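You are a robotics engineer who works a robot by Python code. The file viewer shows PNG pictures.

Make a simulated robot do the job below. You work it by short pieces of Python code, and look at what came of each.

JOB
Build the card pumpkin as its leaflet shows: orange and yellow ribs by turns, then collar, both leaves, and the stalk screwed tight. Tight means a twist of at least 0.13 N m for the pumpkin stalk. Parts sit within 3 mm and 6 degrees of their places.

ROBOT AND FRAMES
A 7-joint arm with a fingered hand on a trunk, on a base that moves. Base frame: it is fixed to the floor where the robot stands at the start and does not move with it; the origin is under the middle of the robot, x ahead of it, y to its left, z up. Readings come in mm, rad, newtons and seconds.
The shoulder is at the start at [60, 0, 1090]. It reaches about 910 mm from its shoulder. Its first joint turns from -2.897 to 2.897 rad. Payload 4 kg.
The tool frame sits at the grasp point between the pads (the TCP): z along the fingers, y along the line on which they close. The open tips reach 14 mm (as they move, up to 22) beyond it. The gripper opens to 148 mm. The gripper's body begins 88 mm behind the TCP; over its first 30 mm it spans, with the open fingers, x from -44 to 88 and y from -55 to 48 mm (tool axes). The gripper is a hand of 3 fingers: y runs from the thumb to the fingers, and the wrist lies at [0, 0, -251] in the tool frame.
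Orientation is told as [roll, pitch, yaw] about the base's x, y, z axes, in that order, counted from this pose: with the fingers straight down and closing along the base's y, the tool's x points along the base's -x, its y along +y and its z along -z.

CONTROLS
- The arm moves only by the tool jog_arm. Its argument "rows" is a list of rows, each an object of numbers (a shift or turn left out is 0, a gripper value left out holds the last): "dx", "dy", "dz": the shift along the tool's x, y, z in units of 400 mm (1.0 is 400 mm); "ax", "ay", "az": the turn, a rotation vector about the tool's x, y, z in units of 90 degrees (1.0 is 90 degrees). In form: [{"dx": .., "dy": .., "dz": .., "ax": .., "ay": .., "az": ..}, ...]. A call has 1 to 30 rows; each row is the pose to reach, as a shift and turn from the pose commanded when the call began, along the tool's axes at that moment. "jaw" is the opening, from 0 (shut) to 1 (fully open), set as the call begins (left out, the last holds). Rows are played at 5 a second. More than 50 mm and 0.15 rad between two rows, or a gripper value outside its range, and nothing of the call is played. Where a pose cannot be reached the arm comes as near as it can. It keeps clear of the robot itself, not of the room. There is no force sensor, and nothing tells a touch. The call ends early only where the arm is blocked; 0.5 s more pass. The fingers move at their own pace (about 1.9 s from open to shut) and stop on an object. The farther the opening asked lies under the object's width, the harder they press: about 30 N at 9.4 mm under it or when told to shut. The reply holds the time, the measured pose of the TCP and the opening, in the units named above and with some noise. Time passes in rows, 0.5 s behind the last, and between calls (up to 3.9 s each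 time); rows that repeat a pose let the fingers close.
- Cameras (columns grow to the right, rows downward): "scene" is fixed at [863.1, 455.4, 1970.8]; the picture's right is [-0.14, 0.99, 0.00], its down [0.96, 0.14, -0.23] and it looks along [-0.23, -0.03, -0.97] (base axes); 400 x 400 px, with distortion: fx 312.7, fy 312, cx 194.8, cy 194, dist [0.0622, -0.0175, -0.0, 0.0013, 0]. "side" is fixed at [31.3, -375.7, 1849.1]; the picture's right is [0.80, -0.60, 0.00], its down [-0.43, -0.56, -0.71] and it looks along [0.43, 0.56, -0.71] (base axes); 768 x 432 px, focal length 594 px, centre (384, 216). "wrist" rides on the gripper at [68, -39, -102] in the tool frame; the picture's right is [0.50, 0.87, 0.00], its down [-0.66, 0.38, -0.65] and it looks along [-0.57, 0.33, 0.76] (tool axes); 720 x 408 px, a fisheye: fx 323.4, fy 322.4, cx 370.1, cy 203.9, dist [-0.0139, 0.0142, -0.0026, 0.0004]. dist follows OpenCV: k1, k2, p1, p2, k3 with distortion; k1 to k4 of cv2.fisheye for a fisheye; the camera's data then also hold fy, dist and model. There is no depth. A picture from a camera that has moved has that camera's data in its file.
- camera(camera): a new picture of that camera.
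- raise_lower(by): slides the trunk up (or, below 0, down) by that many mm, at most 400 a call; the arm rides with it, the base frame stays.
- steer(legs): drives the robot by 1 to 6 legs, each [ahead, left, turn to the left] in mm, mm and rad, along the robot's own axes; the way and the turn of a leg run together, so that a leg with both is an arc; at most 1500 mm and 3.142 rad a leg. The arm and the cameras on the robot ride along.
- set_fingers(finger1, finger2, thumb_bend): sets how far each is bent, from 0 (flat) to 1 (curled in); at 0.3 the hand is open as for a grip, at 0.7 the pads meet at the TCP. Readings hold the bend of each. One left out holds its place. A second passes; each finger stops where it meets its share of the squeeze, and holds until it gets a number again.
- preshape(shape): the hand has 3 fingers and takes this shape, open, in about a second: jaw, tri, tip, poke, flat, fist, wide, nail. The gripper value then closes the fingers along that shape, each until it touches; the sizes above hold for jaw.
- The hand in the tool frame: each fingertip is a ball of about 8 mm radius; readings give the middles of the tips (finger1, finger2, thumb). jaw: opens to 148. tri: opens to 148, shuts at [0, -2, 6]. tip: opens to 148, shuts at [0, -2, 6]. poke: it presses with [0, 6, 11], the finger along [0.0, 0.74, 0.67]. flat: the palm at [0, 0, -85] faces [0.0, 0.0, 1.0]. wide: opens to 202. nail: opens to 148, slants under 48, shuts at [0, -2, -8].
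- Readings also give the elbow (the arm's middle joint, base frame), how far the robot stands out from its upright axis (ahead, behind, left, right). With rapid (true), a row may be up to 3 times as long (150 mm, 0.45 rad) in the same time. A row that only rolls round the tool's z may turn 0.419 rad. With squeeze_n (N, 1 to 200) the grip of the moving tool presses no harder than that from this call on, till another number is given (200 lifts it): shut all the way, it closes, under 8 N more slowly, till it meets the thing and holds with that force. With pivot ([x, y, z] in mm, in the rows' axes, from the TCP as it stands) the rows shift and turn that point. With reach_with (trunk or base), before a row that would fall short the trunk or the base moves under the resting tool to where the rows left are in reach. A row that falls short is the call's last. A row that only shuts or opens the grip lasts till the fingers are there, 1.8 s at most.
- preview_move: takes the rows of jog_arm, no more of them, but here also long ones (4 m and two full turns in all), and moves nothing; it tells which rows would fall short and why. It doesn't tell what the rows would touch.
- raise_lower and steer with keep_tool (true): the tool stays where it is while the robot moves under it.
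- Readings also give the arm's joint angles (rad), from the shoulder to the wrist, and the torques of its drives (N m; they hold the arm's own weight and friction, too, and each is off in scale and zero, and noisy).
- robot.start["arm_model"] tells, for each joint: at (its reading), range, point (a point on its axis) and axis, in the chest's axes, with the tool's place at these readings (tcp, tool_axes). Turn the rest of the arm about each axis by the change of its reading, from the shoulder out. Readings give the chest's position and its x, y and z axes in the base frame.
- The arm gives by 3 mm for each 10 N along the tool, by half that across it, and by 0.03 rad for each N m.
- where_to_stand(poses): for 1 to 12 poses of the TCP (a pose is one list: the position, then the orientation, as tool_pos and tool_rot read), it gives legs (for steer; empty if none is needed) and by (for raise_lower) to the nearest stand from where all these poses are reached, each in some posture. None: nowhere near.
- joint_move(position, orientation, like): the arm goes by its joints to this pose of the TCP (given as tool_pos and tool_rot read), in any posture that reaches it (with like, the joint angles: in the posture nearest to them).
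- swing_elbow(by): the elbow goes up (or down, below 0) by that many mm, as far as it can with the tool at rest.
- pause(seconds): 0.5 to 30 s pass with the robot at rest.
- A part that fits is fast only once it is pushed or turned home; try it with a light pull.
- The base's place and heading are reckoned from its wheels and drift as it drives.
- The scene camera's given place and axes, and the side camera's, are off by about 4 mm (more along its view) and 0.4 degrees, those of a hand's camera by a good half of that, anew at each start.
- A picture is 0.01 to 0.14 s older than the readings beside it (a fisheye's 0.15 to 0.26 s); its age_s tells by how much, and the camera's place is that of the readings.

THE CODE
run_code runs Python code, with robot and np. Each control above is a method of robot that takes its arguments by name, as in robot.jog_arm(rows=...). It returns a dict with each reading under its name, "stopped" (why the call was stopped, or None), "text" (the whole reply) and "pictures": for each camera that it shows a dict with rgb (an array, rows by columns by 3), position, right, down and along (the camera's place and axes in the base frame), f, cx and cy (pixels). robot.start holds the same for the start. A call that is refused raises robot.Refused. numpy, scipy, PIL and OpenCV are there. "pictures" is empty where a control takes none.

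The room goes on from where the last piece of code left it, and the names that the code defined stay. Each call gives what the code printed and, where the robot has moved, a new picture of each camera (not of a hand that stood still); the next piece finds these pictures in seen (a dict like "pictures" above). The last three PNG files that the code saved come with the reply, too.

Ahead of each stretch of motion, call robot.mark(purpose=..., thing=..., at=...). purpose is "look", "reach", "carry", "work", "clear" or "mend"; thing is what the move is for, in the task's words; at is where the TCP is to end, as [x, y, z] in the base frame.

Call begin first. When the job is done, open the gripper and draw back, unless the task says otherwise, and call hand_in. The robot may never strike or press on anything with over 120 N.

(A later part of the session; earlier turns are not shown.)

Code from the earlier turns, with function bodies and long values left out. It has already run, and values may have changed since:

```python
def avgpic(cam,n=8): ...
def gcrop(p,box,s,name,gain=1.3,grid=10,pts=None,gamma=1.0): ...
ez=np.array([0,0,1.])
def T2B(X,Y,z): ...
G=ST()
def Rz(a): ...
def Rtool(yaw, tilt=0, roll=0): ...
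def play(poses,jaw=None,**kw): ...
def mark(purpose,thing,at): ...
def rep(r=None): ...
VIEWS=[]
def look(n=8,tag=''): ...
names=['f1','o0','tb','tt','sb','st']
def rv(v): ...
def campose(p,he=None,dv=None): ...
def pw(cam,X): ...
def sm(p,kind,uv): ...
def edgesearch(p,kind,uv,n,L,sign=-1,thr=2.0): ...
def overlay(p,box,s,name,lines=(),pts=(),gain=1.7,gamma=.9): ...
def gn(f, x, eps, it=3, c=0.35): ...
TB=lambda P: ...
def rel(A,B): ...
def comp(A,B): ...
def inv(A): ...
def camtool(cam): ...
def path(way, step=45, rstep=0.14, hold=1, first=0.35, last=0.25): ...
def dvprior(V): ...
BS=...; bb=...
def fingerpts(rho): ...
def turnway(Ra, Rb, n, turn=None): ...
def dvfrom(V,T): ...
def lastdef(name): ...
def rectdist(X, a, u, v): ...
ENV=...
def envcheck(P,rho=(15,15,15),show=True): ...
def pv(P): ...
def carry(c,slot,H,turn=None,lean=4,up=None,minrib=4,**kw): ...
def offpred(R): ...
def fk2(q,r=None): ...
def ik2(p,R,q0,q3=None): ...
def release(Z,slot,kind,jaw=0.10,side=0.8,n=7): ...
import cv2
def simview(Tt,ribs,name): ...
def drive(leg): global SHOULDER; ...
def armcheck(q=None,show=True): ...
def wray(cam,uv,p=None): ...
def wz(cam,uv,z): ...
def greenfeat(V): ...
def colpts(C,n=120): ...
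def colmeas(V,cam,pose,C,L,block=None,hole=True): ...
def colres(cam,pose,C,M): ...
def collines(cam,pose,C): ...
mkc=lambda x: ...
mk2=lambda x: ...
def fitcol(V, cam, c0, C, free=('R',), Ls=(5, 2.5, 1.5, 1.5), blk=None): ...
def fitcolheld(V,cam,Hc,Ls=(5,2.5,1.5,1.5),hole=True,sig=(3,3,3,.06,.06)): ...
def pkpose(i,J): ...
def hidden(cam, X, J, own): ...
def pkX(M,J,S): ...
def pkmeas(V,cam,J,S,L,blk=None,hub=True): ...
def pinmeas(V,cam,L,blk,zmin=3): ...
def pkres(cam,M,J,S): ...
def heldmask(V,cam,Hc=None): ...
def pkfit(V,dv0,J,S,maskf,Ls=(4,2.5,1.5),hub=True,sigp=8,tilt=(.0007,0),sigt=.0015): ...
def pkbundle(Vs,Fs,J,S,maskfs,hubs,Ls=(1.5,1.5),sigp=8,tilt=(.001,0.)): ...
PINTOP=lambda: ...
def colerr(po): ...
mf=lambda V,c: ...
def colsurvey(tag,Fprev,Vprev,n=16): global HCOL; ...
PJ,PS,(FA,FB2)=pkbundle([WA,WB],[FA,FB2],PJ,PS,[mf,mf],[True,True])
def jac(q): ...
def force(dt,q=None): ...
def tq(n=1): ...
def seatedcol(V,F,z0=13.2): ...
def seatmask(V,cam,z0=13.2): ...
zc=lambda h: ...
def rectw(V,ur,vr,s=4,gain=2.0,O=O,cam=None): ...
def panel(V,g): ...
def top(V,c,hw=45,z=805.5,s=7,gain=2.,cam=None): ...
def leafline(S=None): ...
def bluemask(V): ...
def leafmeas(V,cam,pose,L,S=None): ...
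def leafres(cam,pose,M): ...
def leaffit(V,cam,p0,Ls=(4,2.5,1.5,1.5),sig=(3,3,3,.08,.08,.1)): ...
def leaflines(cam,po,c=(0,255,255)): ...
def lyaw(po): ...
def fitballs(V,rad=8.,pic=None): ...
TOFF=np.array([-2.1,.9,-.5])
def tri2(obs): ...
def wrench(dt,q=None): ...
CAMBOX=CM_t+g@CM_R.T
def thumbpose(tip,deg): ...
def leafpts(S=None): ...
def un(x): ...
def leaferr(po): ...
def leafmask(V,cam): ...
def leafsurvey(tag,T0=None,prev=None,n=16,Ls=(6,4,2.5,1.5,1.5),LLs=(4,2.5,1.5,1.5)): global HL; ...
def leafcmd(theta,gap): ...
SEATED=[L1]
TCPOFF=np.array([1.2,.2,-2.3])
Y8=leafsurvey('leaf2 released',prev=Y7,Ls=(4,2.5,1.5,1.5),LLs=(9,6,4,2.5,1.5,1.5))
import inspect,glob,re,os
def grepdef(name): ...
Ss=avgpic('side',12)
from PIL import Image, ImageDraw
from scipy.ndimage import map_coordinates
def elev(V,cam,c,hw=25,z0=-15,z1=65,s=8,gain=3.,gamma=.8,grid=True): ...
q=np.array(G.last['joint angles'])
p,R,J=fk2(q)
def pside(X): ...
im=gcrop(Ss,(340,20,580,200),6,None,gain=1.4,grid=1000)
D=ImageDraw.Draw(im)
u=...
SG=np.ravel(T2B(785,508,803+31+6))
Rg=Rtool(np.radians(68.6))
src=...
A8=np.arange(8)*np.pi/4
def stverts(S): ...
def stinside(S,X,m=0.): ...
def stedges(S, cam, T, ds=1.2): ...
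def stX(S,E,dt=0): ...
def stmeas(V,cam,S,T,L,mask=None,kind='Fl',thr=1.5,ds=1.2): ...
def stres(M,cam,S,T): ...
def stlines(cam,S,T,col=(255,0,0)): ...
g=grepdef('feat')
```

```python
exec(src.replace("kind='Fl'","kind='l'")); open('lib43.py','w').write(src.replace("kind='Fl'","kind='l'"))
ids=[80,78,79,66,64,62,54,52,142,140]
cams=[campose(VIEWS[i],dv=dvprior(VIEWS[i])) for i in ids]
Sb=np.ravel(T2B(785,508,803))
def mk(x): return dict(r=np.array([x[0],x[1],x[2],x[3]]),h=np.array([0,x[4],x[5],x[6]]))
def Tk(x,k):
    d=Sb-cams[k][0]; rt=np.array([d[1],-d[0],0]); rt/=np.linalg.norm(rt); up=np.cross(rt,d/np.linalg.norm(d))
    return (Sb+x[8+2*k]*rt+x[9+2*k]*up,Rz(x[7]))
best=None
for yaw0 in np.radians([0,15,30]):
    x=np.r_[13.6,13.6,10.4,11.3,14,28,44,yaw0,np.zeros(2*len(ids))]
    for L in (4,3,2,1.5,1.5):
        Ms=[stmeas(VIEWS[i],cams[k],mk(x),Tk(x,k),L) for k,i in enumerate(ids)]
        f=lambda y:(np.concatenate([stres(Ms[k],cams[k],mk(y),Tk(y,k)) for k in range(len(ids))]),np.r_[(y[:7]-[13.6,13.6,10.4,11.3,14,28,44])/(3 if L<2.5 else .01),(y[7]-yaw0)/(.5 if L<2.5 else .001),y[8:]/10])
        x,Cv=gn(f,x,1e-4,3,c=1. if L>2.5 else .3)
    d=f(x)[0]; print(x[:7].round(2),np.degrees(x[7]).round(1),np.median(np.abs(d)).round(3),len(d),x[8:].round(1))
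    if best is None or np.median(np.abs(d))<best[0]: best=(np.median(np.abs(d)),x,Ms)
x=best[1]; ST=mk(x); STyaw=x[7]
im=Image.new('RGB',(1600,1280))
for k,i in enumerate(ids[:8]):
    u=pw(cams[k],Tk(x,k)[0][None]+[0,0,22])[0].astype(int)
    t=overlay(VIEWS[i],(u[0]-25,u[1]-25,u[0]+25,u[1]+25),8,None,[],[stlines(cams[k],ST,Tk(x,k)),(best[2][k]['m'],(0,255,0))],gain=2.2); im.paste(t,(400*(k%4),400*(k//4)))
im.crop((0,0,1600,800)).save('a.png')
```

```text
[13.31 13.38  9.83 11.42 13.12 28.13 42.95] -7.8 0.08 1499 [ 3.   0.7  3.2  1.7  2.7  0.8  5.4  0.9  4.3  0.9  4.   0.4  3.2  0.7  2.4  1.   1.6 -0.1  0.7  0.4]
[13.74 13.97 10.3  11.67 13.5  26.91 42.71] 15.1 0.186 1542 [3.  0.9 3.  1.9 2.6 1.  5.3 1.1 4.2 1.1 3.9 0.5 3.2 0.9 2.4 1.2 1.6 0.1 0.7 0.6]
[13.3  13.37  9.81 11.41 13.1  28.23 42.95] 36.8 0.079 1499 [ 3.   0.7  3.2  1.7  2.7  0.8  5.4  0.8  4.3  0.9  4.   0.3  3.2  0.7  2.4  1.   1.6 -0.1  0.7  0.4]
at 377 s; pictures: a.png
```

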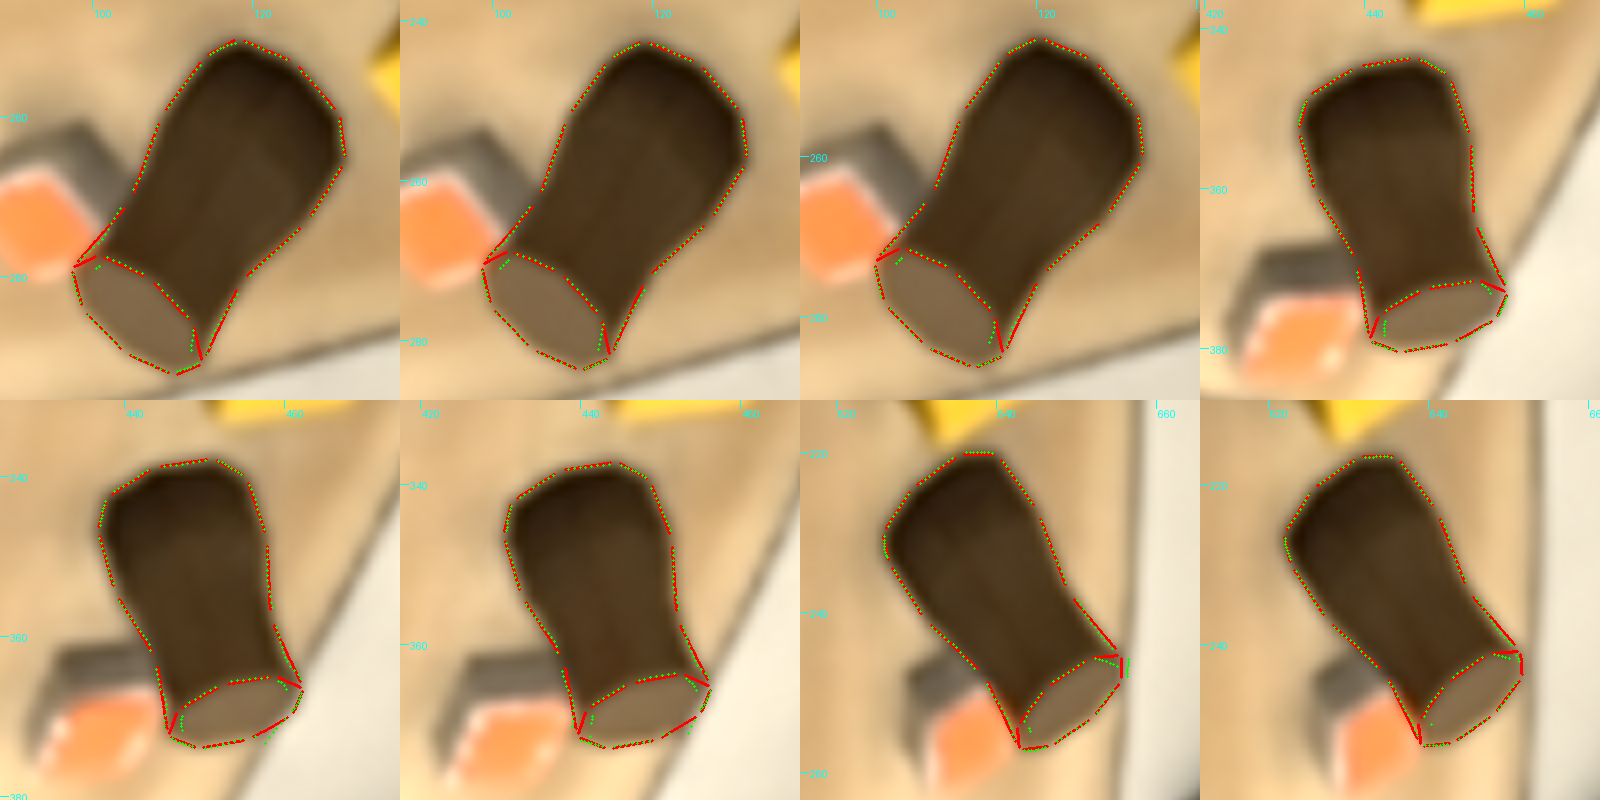

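```python
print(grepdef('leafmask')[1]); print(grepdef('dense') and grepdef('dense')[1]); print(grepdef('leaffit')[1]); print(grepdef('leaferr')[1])
if len(SEATED)==1: SEATED.append(Y8['C']['pose'])
k=ids.index(142); print('stalk from the last view',Tk(x,k)[0], 'from 80',Tk(x,0)[0])
SX=Sb+np.r_[(Tk(x,k)[0]-Sb)[:2],0]; print(TB(SX))
class _G: pass
def withG(p,R,fn):
    p0,R0_=G.p,G.R; G.p,G.R=p,R
    try: return fn()
    finally: G.p,G.R=p0,R0_
Pup=G.p+[0,0,45]; Rg=Rtool(np.radians(59.5)); Rs=turnway(G.R,Rg,10,turn=np.radians(250))
PRE=SX+[0,0,43+14+12]
way=[(np.ravel(T2B(872,215,1005)),Rs[2],40),(np.ravel(T2B(835,320,1005)),Rs[6],40),(np.ravel(T2B(805,480,965)),Rs[9],50),(PRE+[0,0,25],Rg,15),(PRE,Rg,0)]
P=withG(Pup,G.R,lambda:path(way,hold=3)); print(len(P))
withG(Pup,G.R,lambda:envcheck(P,rho=(45,45,45)))
for kk,r_ in ENV.items(): print(kk,min(rectdist(p+CAMBOX@R.T,*r_).min() for p,R in P).round())
qq=np.array(G.last['joint angles']); w=[]
for p,R in P: qq,e=ik2(p,R,qq); w.append(armcheck(qq,False))
print(min(w),qq.round(2)); print(pv([(Pup,G.R)]+P))
```

```text
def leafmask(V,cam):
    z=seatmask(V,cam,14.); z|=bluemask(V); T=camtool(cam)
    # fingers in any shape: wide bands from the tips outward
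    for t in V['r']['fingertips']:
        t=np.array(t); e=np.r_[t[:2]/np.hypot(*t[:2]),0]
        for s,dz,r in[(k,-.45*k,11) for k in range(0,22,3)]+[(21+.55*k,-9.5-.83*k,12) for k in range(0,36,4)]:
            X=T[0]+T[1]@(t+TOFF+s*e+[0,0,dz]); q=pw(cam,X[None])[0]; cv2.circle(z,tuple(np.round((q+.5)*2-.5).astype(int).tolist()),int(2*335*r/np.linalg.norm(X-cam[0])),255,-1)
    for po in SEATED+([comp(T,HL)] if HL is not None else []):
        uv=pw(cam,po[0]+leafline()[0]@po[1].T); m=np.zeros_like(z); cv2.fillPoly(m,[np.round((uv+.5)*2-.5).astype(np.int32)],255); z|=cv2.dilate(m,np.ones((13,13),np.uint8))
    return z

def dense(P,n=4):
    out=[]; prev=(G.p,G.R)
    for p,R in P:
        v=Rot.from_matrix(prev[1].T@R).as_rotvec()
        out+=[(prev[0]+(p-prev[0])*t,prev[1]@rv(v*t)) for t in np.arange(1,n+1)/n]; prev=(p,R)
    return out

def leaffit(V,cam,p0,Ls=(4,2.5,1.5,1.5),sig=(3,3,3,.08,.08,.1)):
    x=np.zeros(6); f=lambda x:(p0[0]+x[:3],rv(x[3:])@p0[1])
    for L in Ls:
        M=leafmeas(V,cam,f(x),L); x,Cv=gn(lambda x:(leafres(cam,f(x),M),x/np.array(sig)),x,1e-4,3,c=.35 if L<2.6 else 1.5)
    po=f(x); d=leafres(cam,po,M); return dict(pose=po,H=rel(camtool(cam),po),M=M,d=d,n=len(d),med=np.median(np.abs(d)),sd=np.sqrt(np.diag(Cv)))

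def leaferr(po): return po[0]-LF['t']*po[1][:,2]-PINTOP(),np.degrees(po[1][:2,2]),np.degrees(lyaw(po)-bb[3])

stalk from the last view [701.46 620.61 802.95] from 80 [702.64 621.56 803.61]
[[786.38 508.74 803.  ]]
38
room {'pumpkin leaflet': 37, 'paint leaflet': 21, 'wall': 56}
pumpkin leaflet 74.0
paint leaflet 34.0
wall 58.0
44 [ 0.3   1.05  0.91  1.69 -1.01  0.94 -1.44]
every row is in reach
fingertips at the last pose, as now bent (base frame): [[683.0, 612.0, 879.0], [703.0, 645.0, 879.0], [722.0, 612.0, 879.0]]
at 377 s; pictures: scene, wrist, side
```

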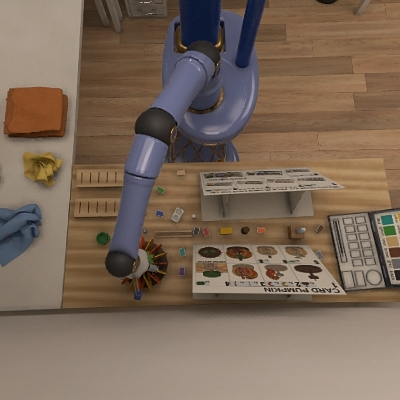

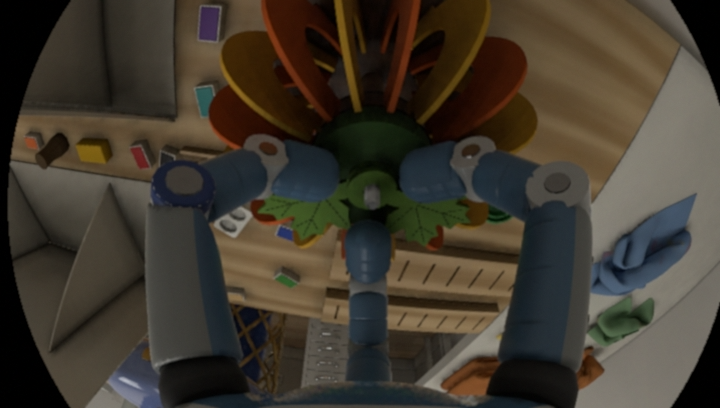

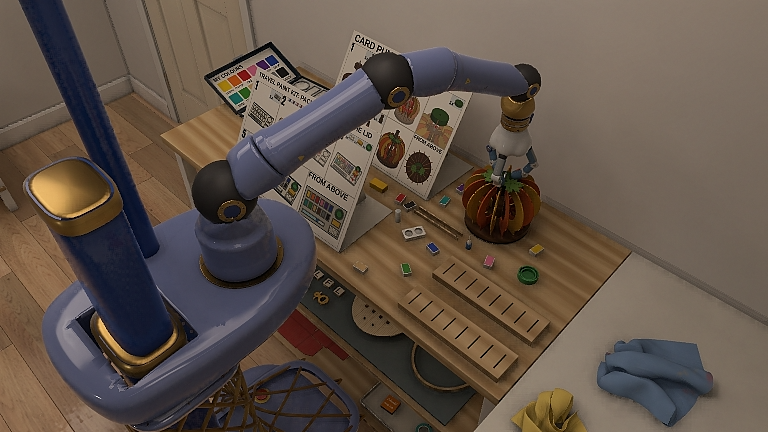

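```python
mark('clear','upper leaf',Pup)
r=play(path([(Pup,G.R,0)],hold=0,first=.2))
mark('reach','stalk',PRE)
r=robot.preshape(shape='jaw'); G.jaw=1; G.last=r
P=path(way,hold=3)
r=play(P,jaw=0.28,squeeze_n=15); rep(r); armcheck()
VS1=look(12,'stalk pre')
cam=campose(VS1,dv=dvprior(VS1))
overlay(VS1,(260,60,500,280),4,'a.png',[],[stlines(cam,ST,(SX,Rz(STyaw)))],gain=2.)
```

```text
t 387.2 stop None pos [700.9 621.5 870.7] err [-0.56  0.89 -1.3 ] rot err(mrad) [ 0.2  -3.6   1.53] w 40.5 bend [0.59, 0.59, 0.59] 
  tips [[24.4, 14.3, 5.7], [-24.8, 12.8, 5.8], [0.0, -28.4, 6.5]] q [0.305, 1.072, 0.929, 1.681, -1.038, 0.956, -1.421] tq [-0.38, -11.09, 4.54, -2.86, -0.01, -0.08, 0.08] trunk 5.0
arm room {'pumpkin leaflet': 158, 'paint leaflet': 43, 'wall': 233} elbow [ 619.  289. 1292.]
at 387 s; pictures: scene, wrist, side, a.png
```

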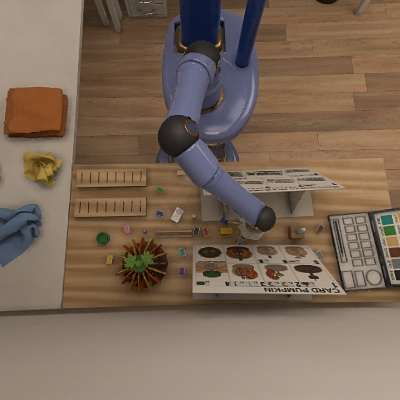

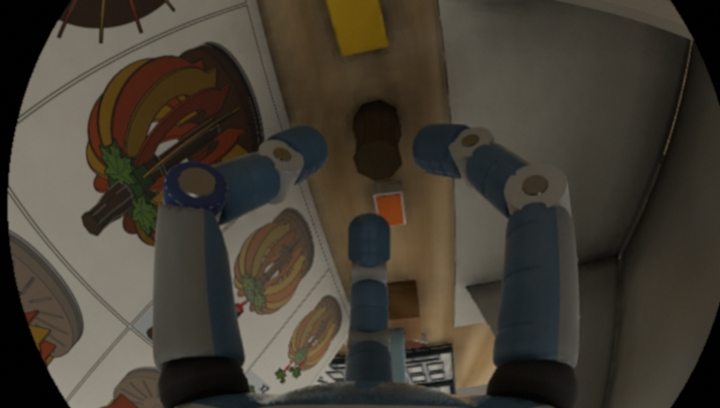

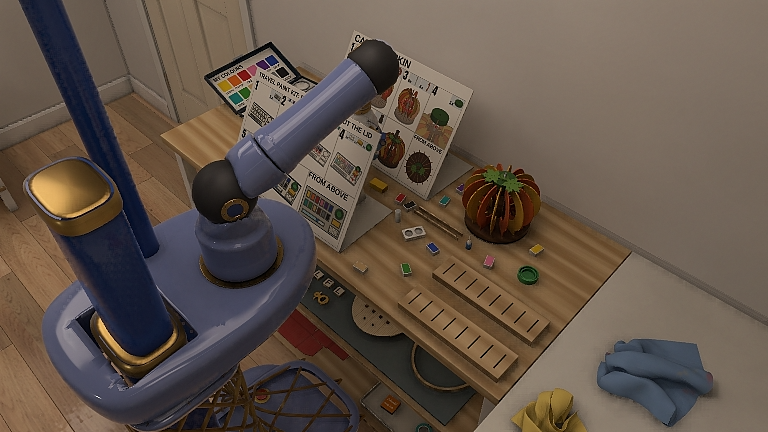

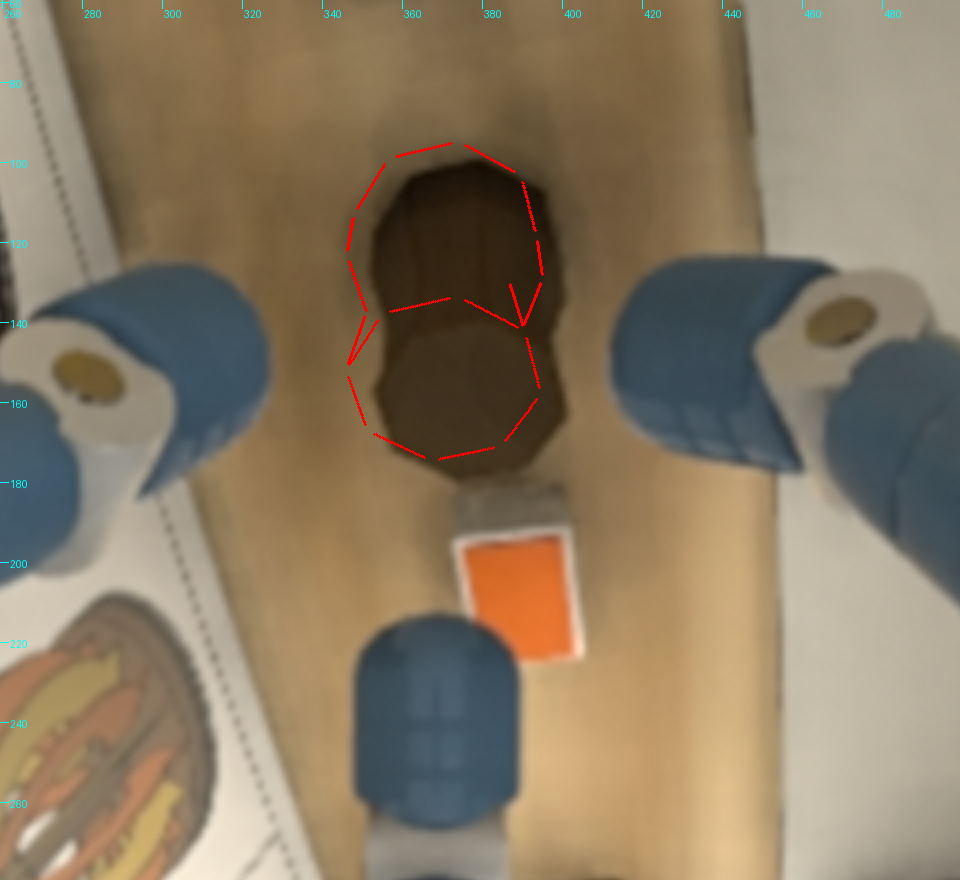

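```python
src='''
def stfit(V,cam,T0,S=None,Ls=(4,2.5,1.5,1.5),sig=(5,5,1,.003,.003,.2),mask=None,thr=.6):
    S=S or ST; x=np.zeros(6); f=lambda x:(T0[0]+x[:3],rv(x[3:])@T0[1])
    for L in Ls:
        M=stmeas(V,cam,S,f(x),L,mask,thr=thr,ds=.6); x,Cv=gn(lambda x:(stres(M,cam,S,f(x)),x/np.array(sig)),x,1e-4,3,c=.35 if L<2.6 else 1.5)
    T=f(x); d=stres(M,cam,S,T); return dict(pose=T,H=rel(camtool(cam),T),M=M,d=d,n=len(d),med=np.median(np.abs(d)),sd=np.sqrt(np.diag(Cv)))
'''
open('lib44.py','w').write(src); exec(src)
cam=campose(VS1,dv=dvprior(VS1)); print(camtool(cam)[0]+camtool(cam)[1]@TOFF,VS1['cmd'][0])
for sz in (1,10):
    C=stfit(VS1,cam,(SX+[-3,3,0],Rz(STyaw)),Ls=(8,5,2.5,1.5,1.5),sig=(5,5,sz,.003,.003,.2)); print(C['pose'][0],np.degrees(np.arctan2(C['pose'][1][1,0],C['pose'][1][0,0])),C['n'],C['med'],C['sd'],C['H'][0]-TOFF)
overlay(VS1,(320,80,440,200),8,'a.png',[],[stlines(cam,ST,C['pose']),(C['M']['m'],(0,255,0))],gain=3.)
a,uu,vv=ENV['pumpkin leaflet']; s=3
U,Vv_=np.meshgrid(np.arange(0,446,1/s),np.arange(170,0,-1/s)); X=a+U.reshape(-1,1)*vv/np.linalg.norm(vv)+Vv_.reshape(-1,1)*uu/np.linalg.norm(uu); uv=pw(cam,X)
out=np.stack([map_coordinates(VS1['f32'][...,k],[uv[:,1],uv[:,0]],order=3) for k in range(3)],-1).reshape(*U.shape,3)[:,::-1]
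Image.fromarray(np.clip(out*2,0,255).astype(np.uint8)).save('b.png')
Ss2=avgpic('side',16); gcrop(Ss2,(450,145,560,255),9,'c.png',gain=1.8,grid=1000)
```

```text
[701.76 620.94 871.54] [701.46 620.61 872.  ]
[698.37 621.99 805.43] 36.53846651814365 302 0.20367352189936996 [0.04 0.11 0.21 0.   0.   0.01] [ 0.85  3.95 66.09]
[698.37 621.91 805.62] 36.530669855344016 302 0.20227130919738828 [0.04 0.11 0.21 0.   0.   0.01] [ 0.92  3.91 65.9 ]
at 387 s; pictures: a.png, b.png, c.png
```

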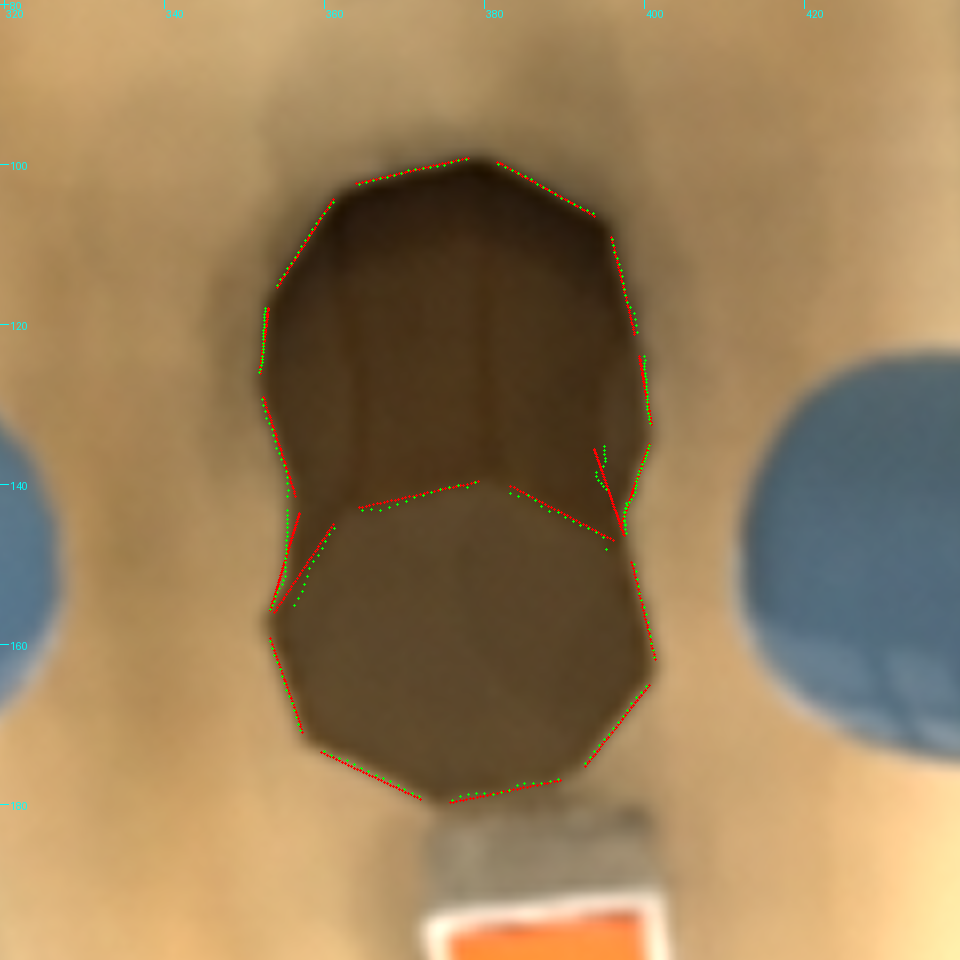

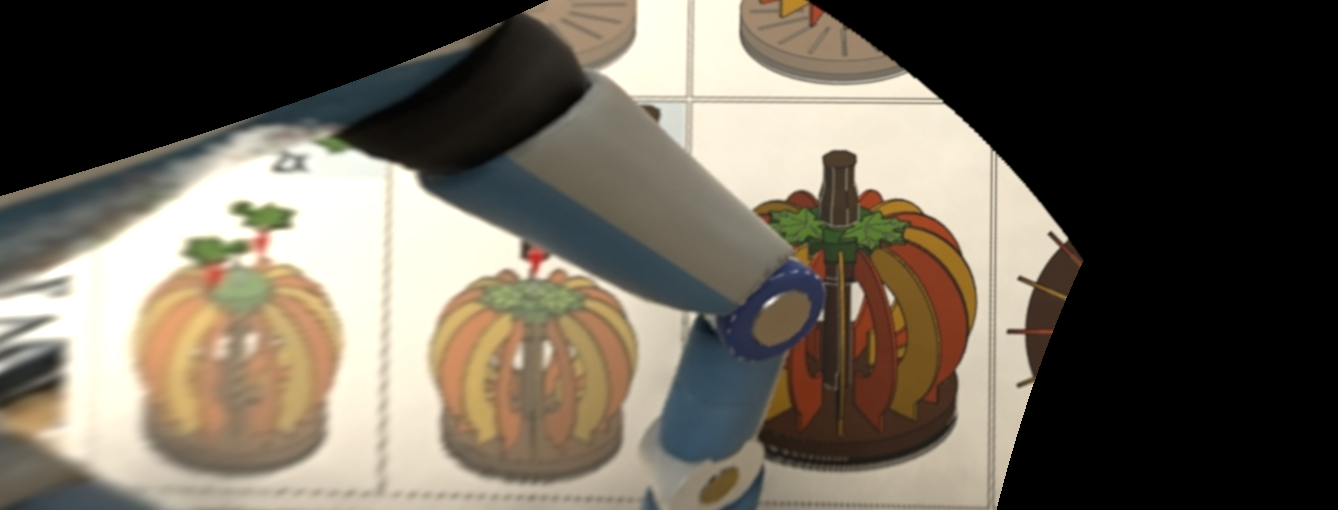

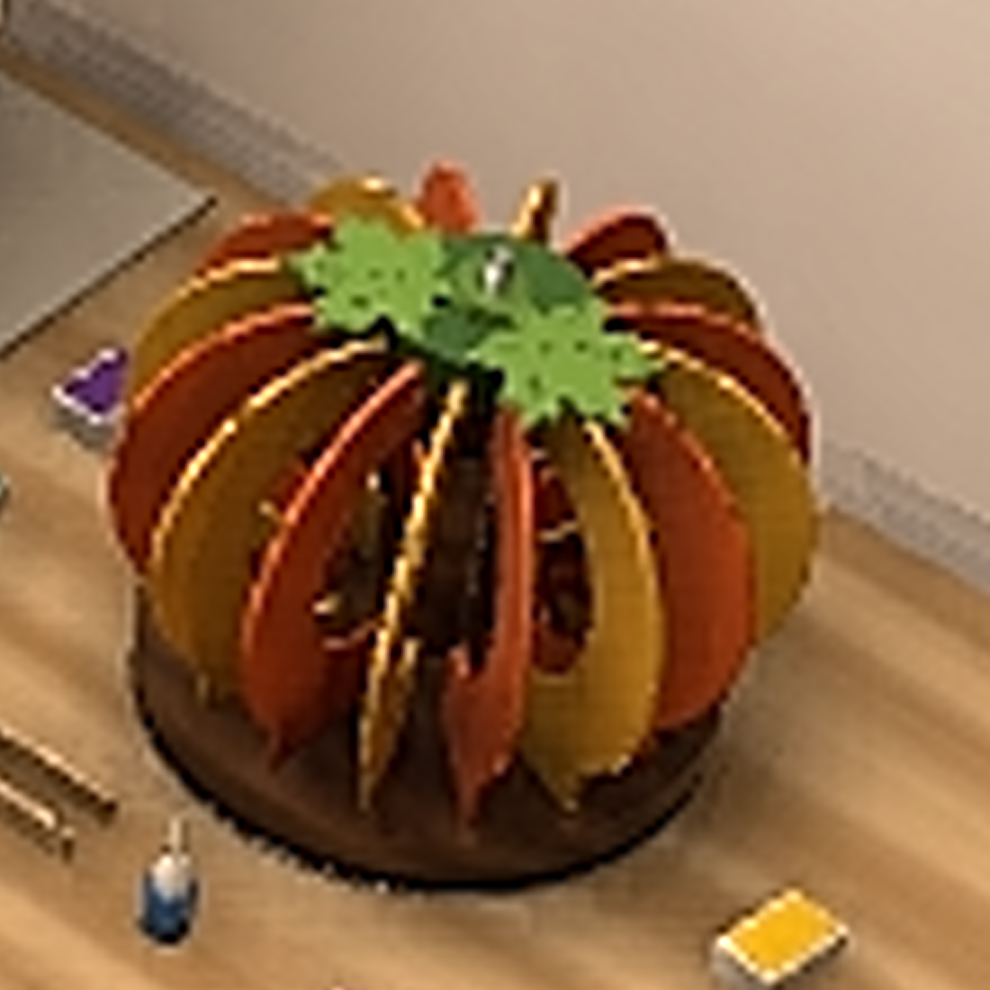

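```python
C=stfit(VS1,cam,(np.r_[698.4,622.6,804.],Rz(STyaw)),sig=(5,5,.02,.003,.003,.2)); h=C['H'][0]-TOFF; print(h)
tgt=G.p+G.R@(h-[0,1.5,35.5]); print(tgt)
qq,e=ik2(tgt,G.R,np.array(G.last['joint angles'])); armcheck(qq); envcheck([(tgt,G.R)],rho=(29,29,29))
mark('reach','stalk',tgt)
r=play(path([(tgt,G.R,0)],hold=3)); rep(r)
VS2=look(12,'stalk low'); cam2=campose(VS2,dv=dvprior(VS2))
C2=stfit(VS2,cam2,C['pose'],sig=(5,5,5,.003,.003,.2),mask=bluemask(VS2)); print(C2['pose'][0],C2['n'],C2['med'],C2['H'][0]-TOFF)
overlay(VS2,(290,90,450,250),6,'a.png',[],[stlines(cam2,ST,C2['pose']),(C2['M']['m'],(0,255,0))],gain=3.)
```

```text
[ 0.34  4.33 67.51]
[698.85 621.75 839.99]
arm room {'pumpkin leaflet': 145, 'paint leaflet': 22, 'wall': 234} elbow [ 627.  293. 1275.]
room {'pumpkin leaflet': 34, 'paint leaflet': 19, 'wall': 220}
t 388.5 stop None pos [698.3 623.4 837.4] err [-0.55  1.65 -2.59] rot err(mrad) [ 0.2  -3.6   1.53] w 40.5 bend [0.59, 0.59, 0.59] 
  tips [[24.4, 14.3, 5.7], [-24.8, 12.8, 5.8], [0.0, -28.4, 6.5]] q [0.272, 1.121, 0.876, 1.676, -1.082, 0.902, -1.389] tq [0.01, -11.52, 4.71, -2.46, -0.03, -0.07, 0.08] trunk 5.0
[698.83 621.53 805.34] 275 0.19994690223680708 [ 1.37 -0.11 33.83]
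at 389 s; pictures: scene, wrist, side, a.png
```

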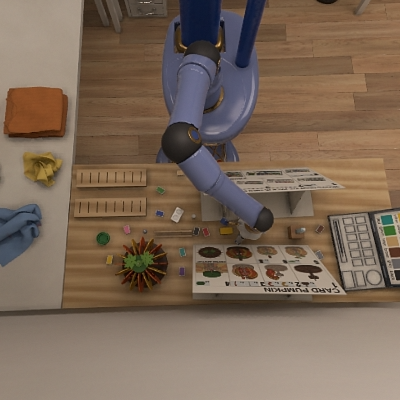

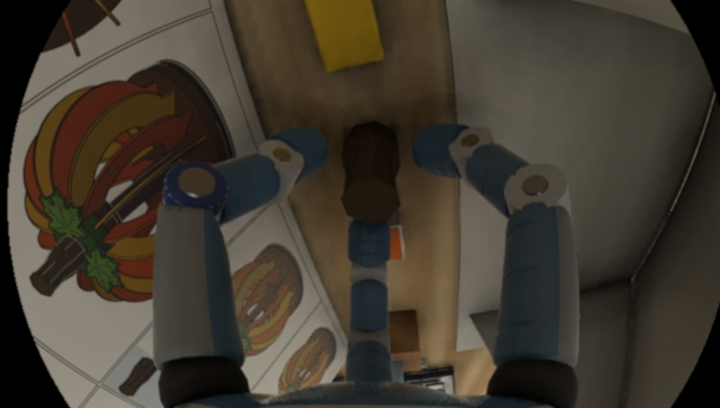

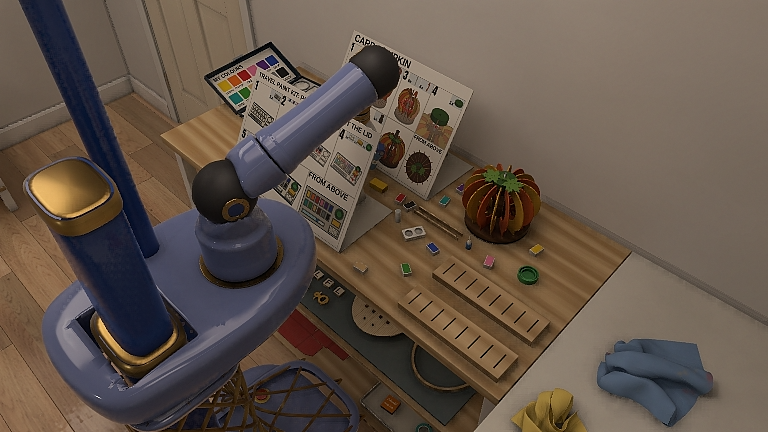

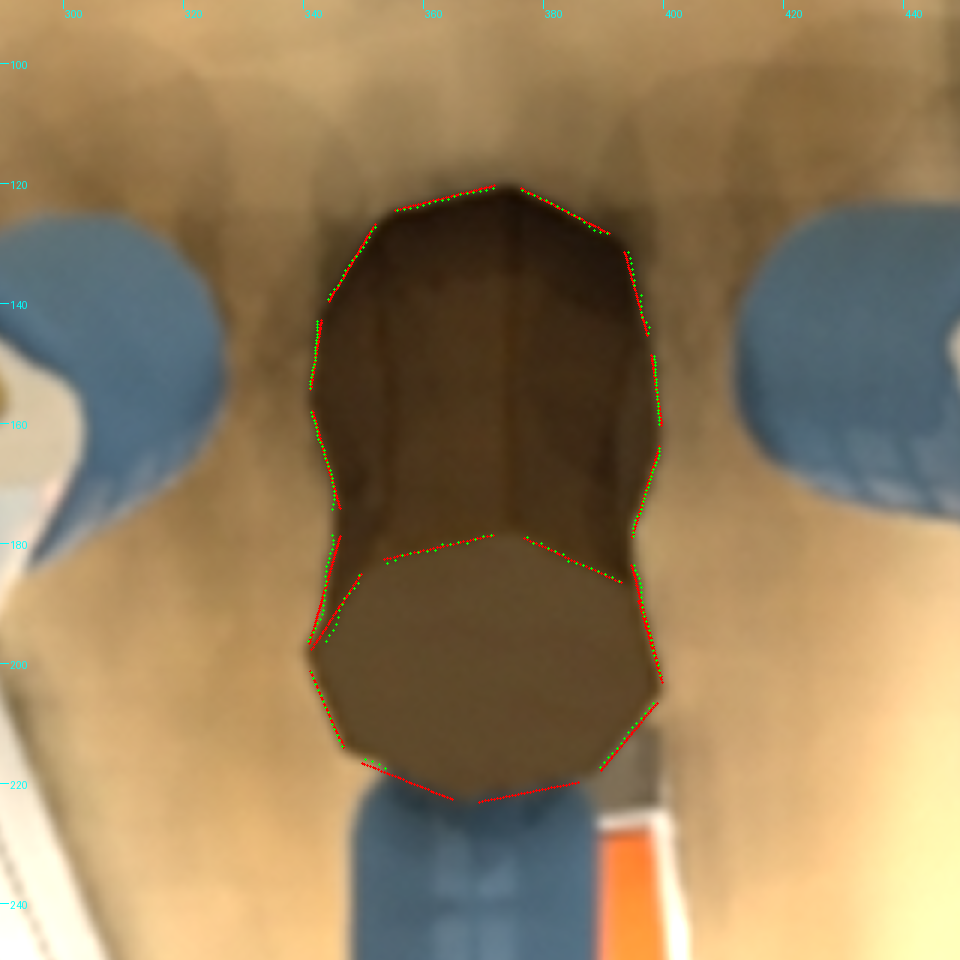

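```python
mark('reach','stalk',G.p)
r=play([(G.p,G.R)]*2,jaw=0,squeeze_n=15); rep(r)
VS3=look(12,'stalk gripped'); cam3=campose(VS3,dv=dvprior(VS3))
C3=stfit(VS3,cam3,C2['pose'],sig=(3,3,3,.03,.03,.2),mask=bluemask(VS3)); print(C3['pose'][0],C3['n'],C3['med'],C3['H'][0]-TOFF,'axis',np.degrees(C3['pose'][1][:2,2]))
C2b=stfit(VS2,cam2,C2['pose'],sig=(3,3,3,.03,.03,.2),mask=bluemask(VS2)); print(C2b['pose'][0],C2b['n'],C2b['med'],C2b['H'][0]-TOFF,'axis',np.degrees(C2b['pose'][1][:2,2]))
overlay(VS3,(290,90,450,250),6,'a.png',[],[stlines(cam3,ST,C3['pose']),(C3['M']['m'],(0,255,0))],gain=3.)
```

```text
t 390.2 stop None pos [698.4 623.3 837.4] err [-0.45  1.55 -2.59] rot err(mrad) [ 0.2  -3.6   1.53] w 19.3 bend [0.66, 0.66, 0.65] 
  tips [[14.0, 8.5, 5.2], [-14.4, 8.5, 6.3], [1.1, -16.5, 5.6]] q [0.272, 1.121, 0.876, 1.677, -1.082, 0.902, -1.389] tq [-0.27, -11.35, 4.68, -2.71, 0.01, -0.01, 0.04] trunk 5.0
[699.05 621.18 806.48] 159 0.1745401450683961 [ 1.56 -0.39 32.7 ] axis [0.01 0.07]
[698.83 621.5  805.51] 275 0.18334795652694366 [ 1.39 -0.12 33.66] axis [-0.14  0.17]
at 390 s; pictures: scene, wrist, side, a.png
```

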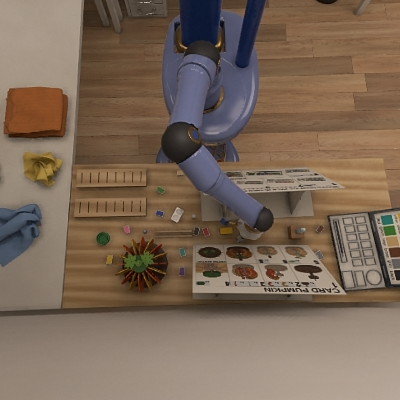

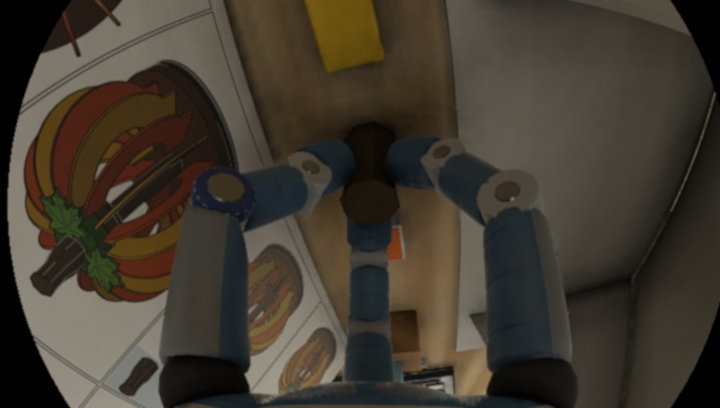

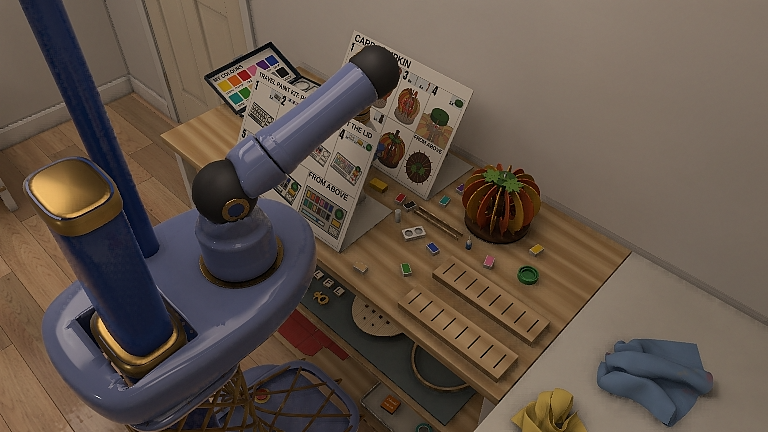

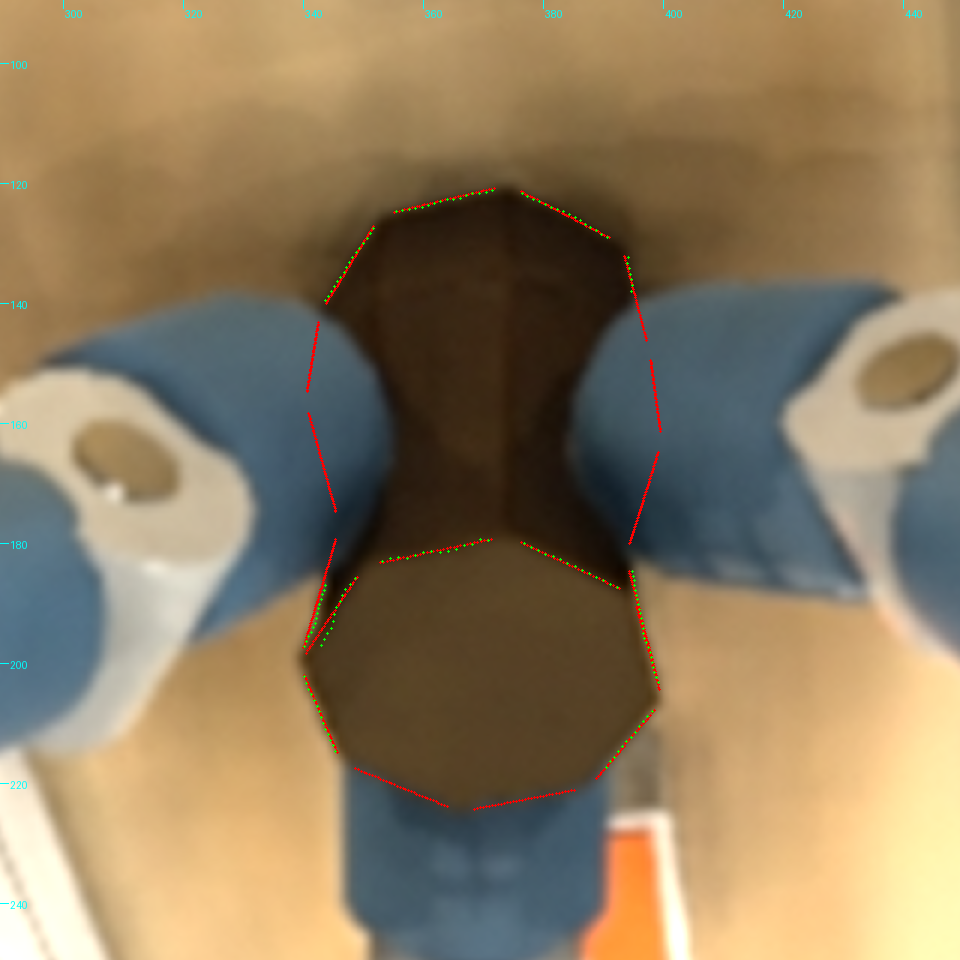

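```python
def simq(P,q0=None):
    qq=np.array(G.last['joint angles'] if q0 is None else q0,float); out=[]
    for p,R in P: qq,e=ik2(p,R,qq); out.append(qq)
    return np.array(out)
HOV=PINTOP()+[0,0,35+9]-np.array([1.5,1.,-2.]); print(HOV, G.last["joints allow a turn about the tool's z of"])
for psi in (60,80,100):
    Rh=Rtool(np.radians(psi)); Rs=turnway(G.R,Rh,4)
    way=[(G.p+[0,0,55],G.R,25),(np.ravel(T2B(808,470,975)),Rs[0],50),(np.ravel(T2B(840,310,1025)),Rs[2],50),(HOV+[0,0,22],Rh,20),(HOV,Rh,0)]
    P=path(way,hold=3,first=.2); Q=simq(P); print(psi,len(P),Q[-1].round(2),min(armcheck(q,False) for q in Q),end=' '); envcheck(P,rho=(17,17,17))
    print([ (kk,min(rectdist(p+CAMBOX@R.T,*r_).min() for p,R in P).round()) for kk,r_ in ENV.items()])
    S_=[(HOV-[0,0,12],Rtool(np.radians(psi-a))) for a in range(0,400,10)]; Q2=simq(S_,Q[-1]); print(Q2[::9].round(2))
```

```text
[ 868.42  278.34 1003.63] [5.934, -1.745]
60 17 [ 0.72  1.16  1.03  0.9  -0.91  1.46 -2.45] 28 room {'pumpkin leaflet': 43, 'paint leaflet': 19, 'wall': 108}
[('pumpkin leaflet', np.float64(116.0)), ('paint leaflet', np.float64(59.0)), ('wall', np.float64(158.0))]
[[ 0.73  1.17  1.03  0.91 -0.92  1.43 -2.44]
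 [ 0.67  1.1   0.81  0.91 -0.72  1.36 -0.93]
 [ 0.58  1.03  0.56  0.91 -0.49  1.31  0.55]
 [ 0.47  0.99  0.28  0.91 -0.25  1.27  2.02]
 [ 0.34  0.98 -0.01  0.91  0.01  1.25  3.47]]
80 17 [ 0.74  1.18  1.09  0.89 -0.97  1.48 -2.78] 28 room {'pumpkin leaflet': 43, 'paint leaflet': 19, 'wall': 105}
[('pumpkin leaflet', np.float64(116.0)), ('paint leaflet', np.float64(60.0)), ('wall', np.float64(127.0))]
[[ 0.74  1.19  1.08  0.91 -0.97  1.45 -2.77]
 [ 0.69  1.12  0.88  0.91 -0.78  1.39 -1.26]
 [ 0.61  1.05  0.64  0.91 -0.57  1.32  0.23]
 [ 0.5   1.    0.37  0.91 -0.32  1.28  1.7 ]
 [ 0.38  0.98  0.08  0.91 -0.07  1.25  3.16]]
100 17 [ 0.75  1.2   1.14  0.89 -1.01  1.5  -3.12] 28 room {'pumpkin leaflet': 43, 'paint leaflet': 19, 'wall': 89}
[('pumpkin leaflet', np.float64(116.0)), ('paint leaflet', np.float64(62.0)), ('wall', np.float64(95.0))]
[[ 0.75  1.21  1.14  0.91 -1.02  1.47 -3.11]
 [ 0.71  1.14  0.95  0.91 -0.85  1.41 -1.59]
 [ 0.64  1.07  0.72  0.91 -0.63  1.34 -0.09]
 [ 0.54  1.01  0.45  0.91 -0.4   1.29  1.38]
 [ 0.42  0.98  0.17  0.91 -0.15  1.26  2.84]]
at 390 s; pictures: none, as the robot has not moved
```

```python
src='''
def stmask(V,cam):
    z=leafmask(V,cam); T=comp(camtool(cam),HS); uv=pw(cam,T[0]+stverts(ST).reshape(-1,3)@T[1].T); m=np.zeros_like(z)
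    cv2.fillConvexPoly(m,cv2.convexHull(np.round((uv+.5)*2-.5).astype(np.int32)),255); return z|cv2.dilate(m,np.ones((13,13),np.uint8))
def readavg(n=10):
    R_=[robot.camera(camera='scene') for i in range(n)]
    return {k:np.mean([r[k] for r in R_],0) for k in('joint torques','joint angles','tool_pos')},R_
def stsurvey(tag,prev=None,T0=None,n=16,Ls=(6,4,2.5,1.5,1.5),fit=True,sig=(1,1,1,.03,.03,.1),H0=None):
    global HS
    V=look(n,tag)
    if prev is not None: T0=comp(comp(V['cmd'],inv(prev['V']['cmd'])),camtool(prev['F']['cam']))
    else: T0=(V['cmd'][0]+TCPOFF-V['cmd'][1]@TOFF,V['cmd'][1]); T0=(bb[:3]+Rz(-.012)@(T0[0]-bb[:3]),Rz(-.012)@T0[1])
    dv0=dvfrom(V,T0); F=pkfit(V,dv0,PJ,PS,stmask,Ls=Ls,hub=False,sigp=3,tilt=(.0012,.0005),sigt=.002)
    cam=F['cam']; T=camtool(cam); tcp=T[0]+T[1]@TOFF
    print('pumpkin n',F['n'],'med %.2f'%F['med'],'vs expected',((F['dv']-dv0)*[1,1,1,1e3,1e3,1e3]).round(1),'TCP-pin',(tcp-PINTOP()).round(2),'tool axis',np.degrees(T[1][:2,2]).round(2))
    pts=[(F['M']['m'],(0,255,0))]; C=None
    if fit:
        C=stfit(V,cam,comp(T,H0 or HS),sig=sig,mask=bluemask(V),Ls=(2.5,1.5,1.5)); po=C['pose']
        print(' stalk',C['n'],'%.2f'%C['med'],'in hand',(C['H'][0]-TOFF).round(2),'yaw %.1f'%np.degrees(np.arctan2(C['H'][1][1,0],C['H'][1][0,0])),'foot-pin',(po[0]-PINTOP()).round(2),'axis',np.degrees(po[1][:2,2]).round(1))
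        pts+=[stlines(cam,ST,po),(C['M']['m'],(255,255,0))]
    q=np.linspace(0,2*np.pi,30); e=np.c_[np.cos(q),np.sin(q),0*q]; lines=[(pw(cam,PINTOP()+2.3*e),(255,0,255)),(pw(cam,bb[:3]+(BS['H']+14)*ez+26.67*e),(255,0,255))]
    overlay(V,(270,60,480,250),5,'a.png',lines,pts,gain=2.4)
    return dict(V=V,F=F,C=C,tcp=tcp)
'''
open('lib45.py','w').write(src); exec(src)
HL=None; HS=C3['H']
Rh=Rtool(np.radians(78)); Rs=turnway(G.R,Rh,4)
way=[(G.p+[0,0,55],G.R,25),(np.ravel(T2B(808,470,975)),Rs[0],50),(np.ravel(T2B(840,310,1025)),Rs[2],50),(HOV+[0,0,22],Rh,20),(HOV,Rh,0)]
P=path(way,hold=3,first=.2); print(pv(P))
mark('carry','stalk',HOV)
r=play(P); rep(r)
Z1=stsurvey('stalk hover')
```

```text
every row is in reach
fingertips at the last pose, as now bent (base frame): [[859.0, 269.0, 997.0], [865.0, 296.0, 996.0], [886.0, 278.0, 997.0]]
t 393.7 stop None pos [ 868.4  283.7 1001.7] err [-0.02  5.36 -1.93] rot err(mrad) [2.37 1.55 4.65] w 19.2 bend [0.66, 0.66, 0.65] 
  tips [[14.0, 8.5, 5.2], [-14.4, 8.5, 6.3], [1.1, -16.5, 5.6]] q [0.724, 1.175, 1.077, 0.892, -0.951, 1.475, -2.745] tq [0.07, -14.08, 4.2, -3.25, -0.02, -0.16, 0.09] trunk 5.0
Traceback (most recent call last):
  File "code190", line 32, in <module>
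    Z1=stsurvey('stalk hover')
TypeError: mk() takes 1 positional argument but 2 were given
at 394 s; pictures: scene, wrist, side
```

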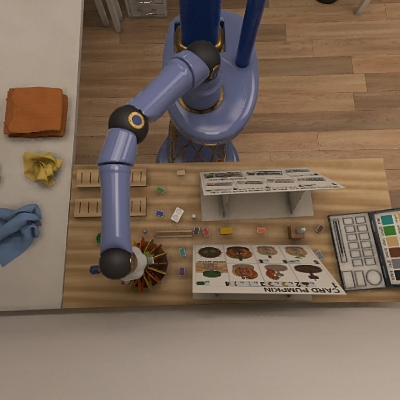

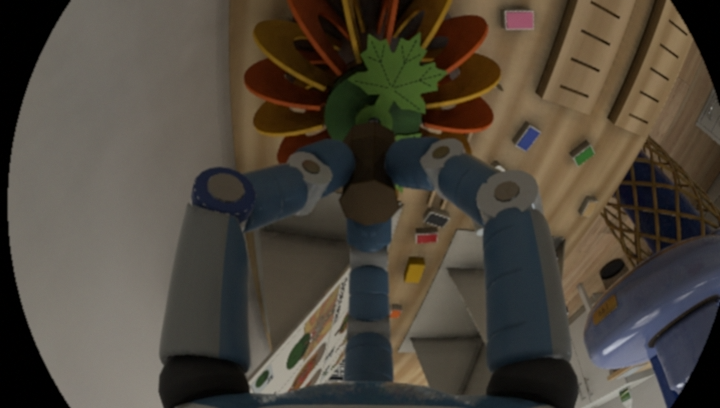

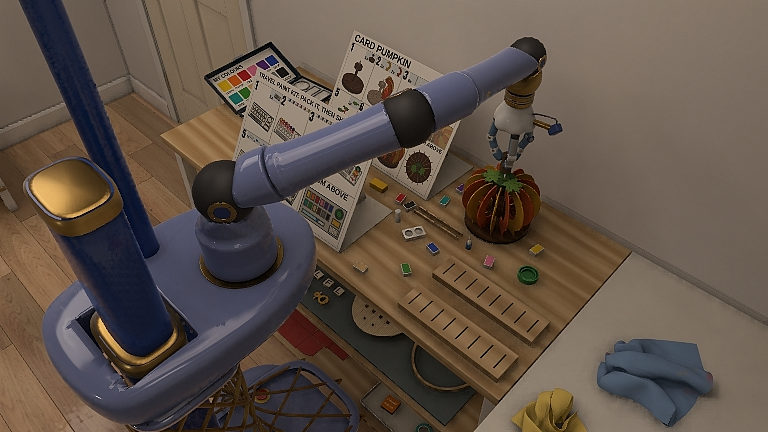

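```python
g=grepdef('mk'); print(g)
mine=['cams','Tk','ids','best','Ms','elev','S0','W','Sc','Ss','PRE','HOV','HS','C','C2','C3','ST','A8','pside','simq','Rs','Rg','Rh','SX','SG','Sb','mk','sel','cands','Pup','way','tgt','cam','cam2','cam3','Z1','x','f','J','D','U','X']
import dis,types
use={}
for n,fn in list(globals().items()):
    if isinstance(fn,types.FunctionType):
        def names(co):
            s={i.argval for i in dis.get_instructions(co) if i.opname=='LOAD_GLOBAL'}
            for c in co.co_consts:
                if isinstance(c,types.CodeType): s|=names(c)
            return s
        for m in names(fn.__code__)&set(mine): use.setdefault(m,[]).append(n)
print(use)
```

```text
('lib1.py', "def mk(im,uv,ss=2): return map_coordinates(im,[(uv[...,1]+.5)*ss-.5,(uv[...,0]+.5)*ss-.5],order=0,mode='constant',cval=255)\n")
{'mk': ['ribmeas', 'f', 'basemeas', 'fitheld', 'extrameas', 'colmeas', 'pkmeas', 'pinmeas', 'leafmeas'], 'cams': ['f', 'Tk'], 'ids': ['f'], 'Tk': ['f'], 'Ms': ['f'], 'cam': ['simview'], 'Ss': ['pside'], 'A8': ['stverts', 'stinside'], 'Sb': ['Tk'], 'ST': ['stfit', 'stmask', 'stsurvey'], 'HS': ['stmask', 'stsurvey']}
at 394 s; pictures: none, as the robot has not moved
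```

```python
exec(grepdef('mk')[1])
Z1=stsurvey('stalk hover')
A_,R_=readavg(10); print(A_); print(np.std([r['joint torques'] for r in R_],0),np.std([r['tool_pos'] for r in R_],0)); TQ0=A_['joint torques']
```

```text
pumpkin n 478 med 0.20 vs expected [ 0.8  3.5  1.1  0.8 -3.7  3.7] TCP-pin [ 0.58  2.68 44.77] tool axis [0.21 0.05]
 stalk 156 0.20 in hand [ 1.69 -1.01 31.66] yaw -157.5 foot-pin [ 1.32  0.84 13.11] axis [-0.3 -0.2]
Traceback (most recent call last):
  File "code192", line 3, in <module>
    A_,R_=readavg(10); print(A_); print(np.std([r['joint torques'] for r in R_],0),np.std([r['tool_pos'] for r in R_],0)); TQ0=A_['joint torques']
          ~~~~~~~^^^^
KeyError: 'joint torques'
at 394 s; pictures: a.png
```

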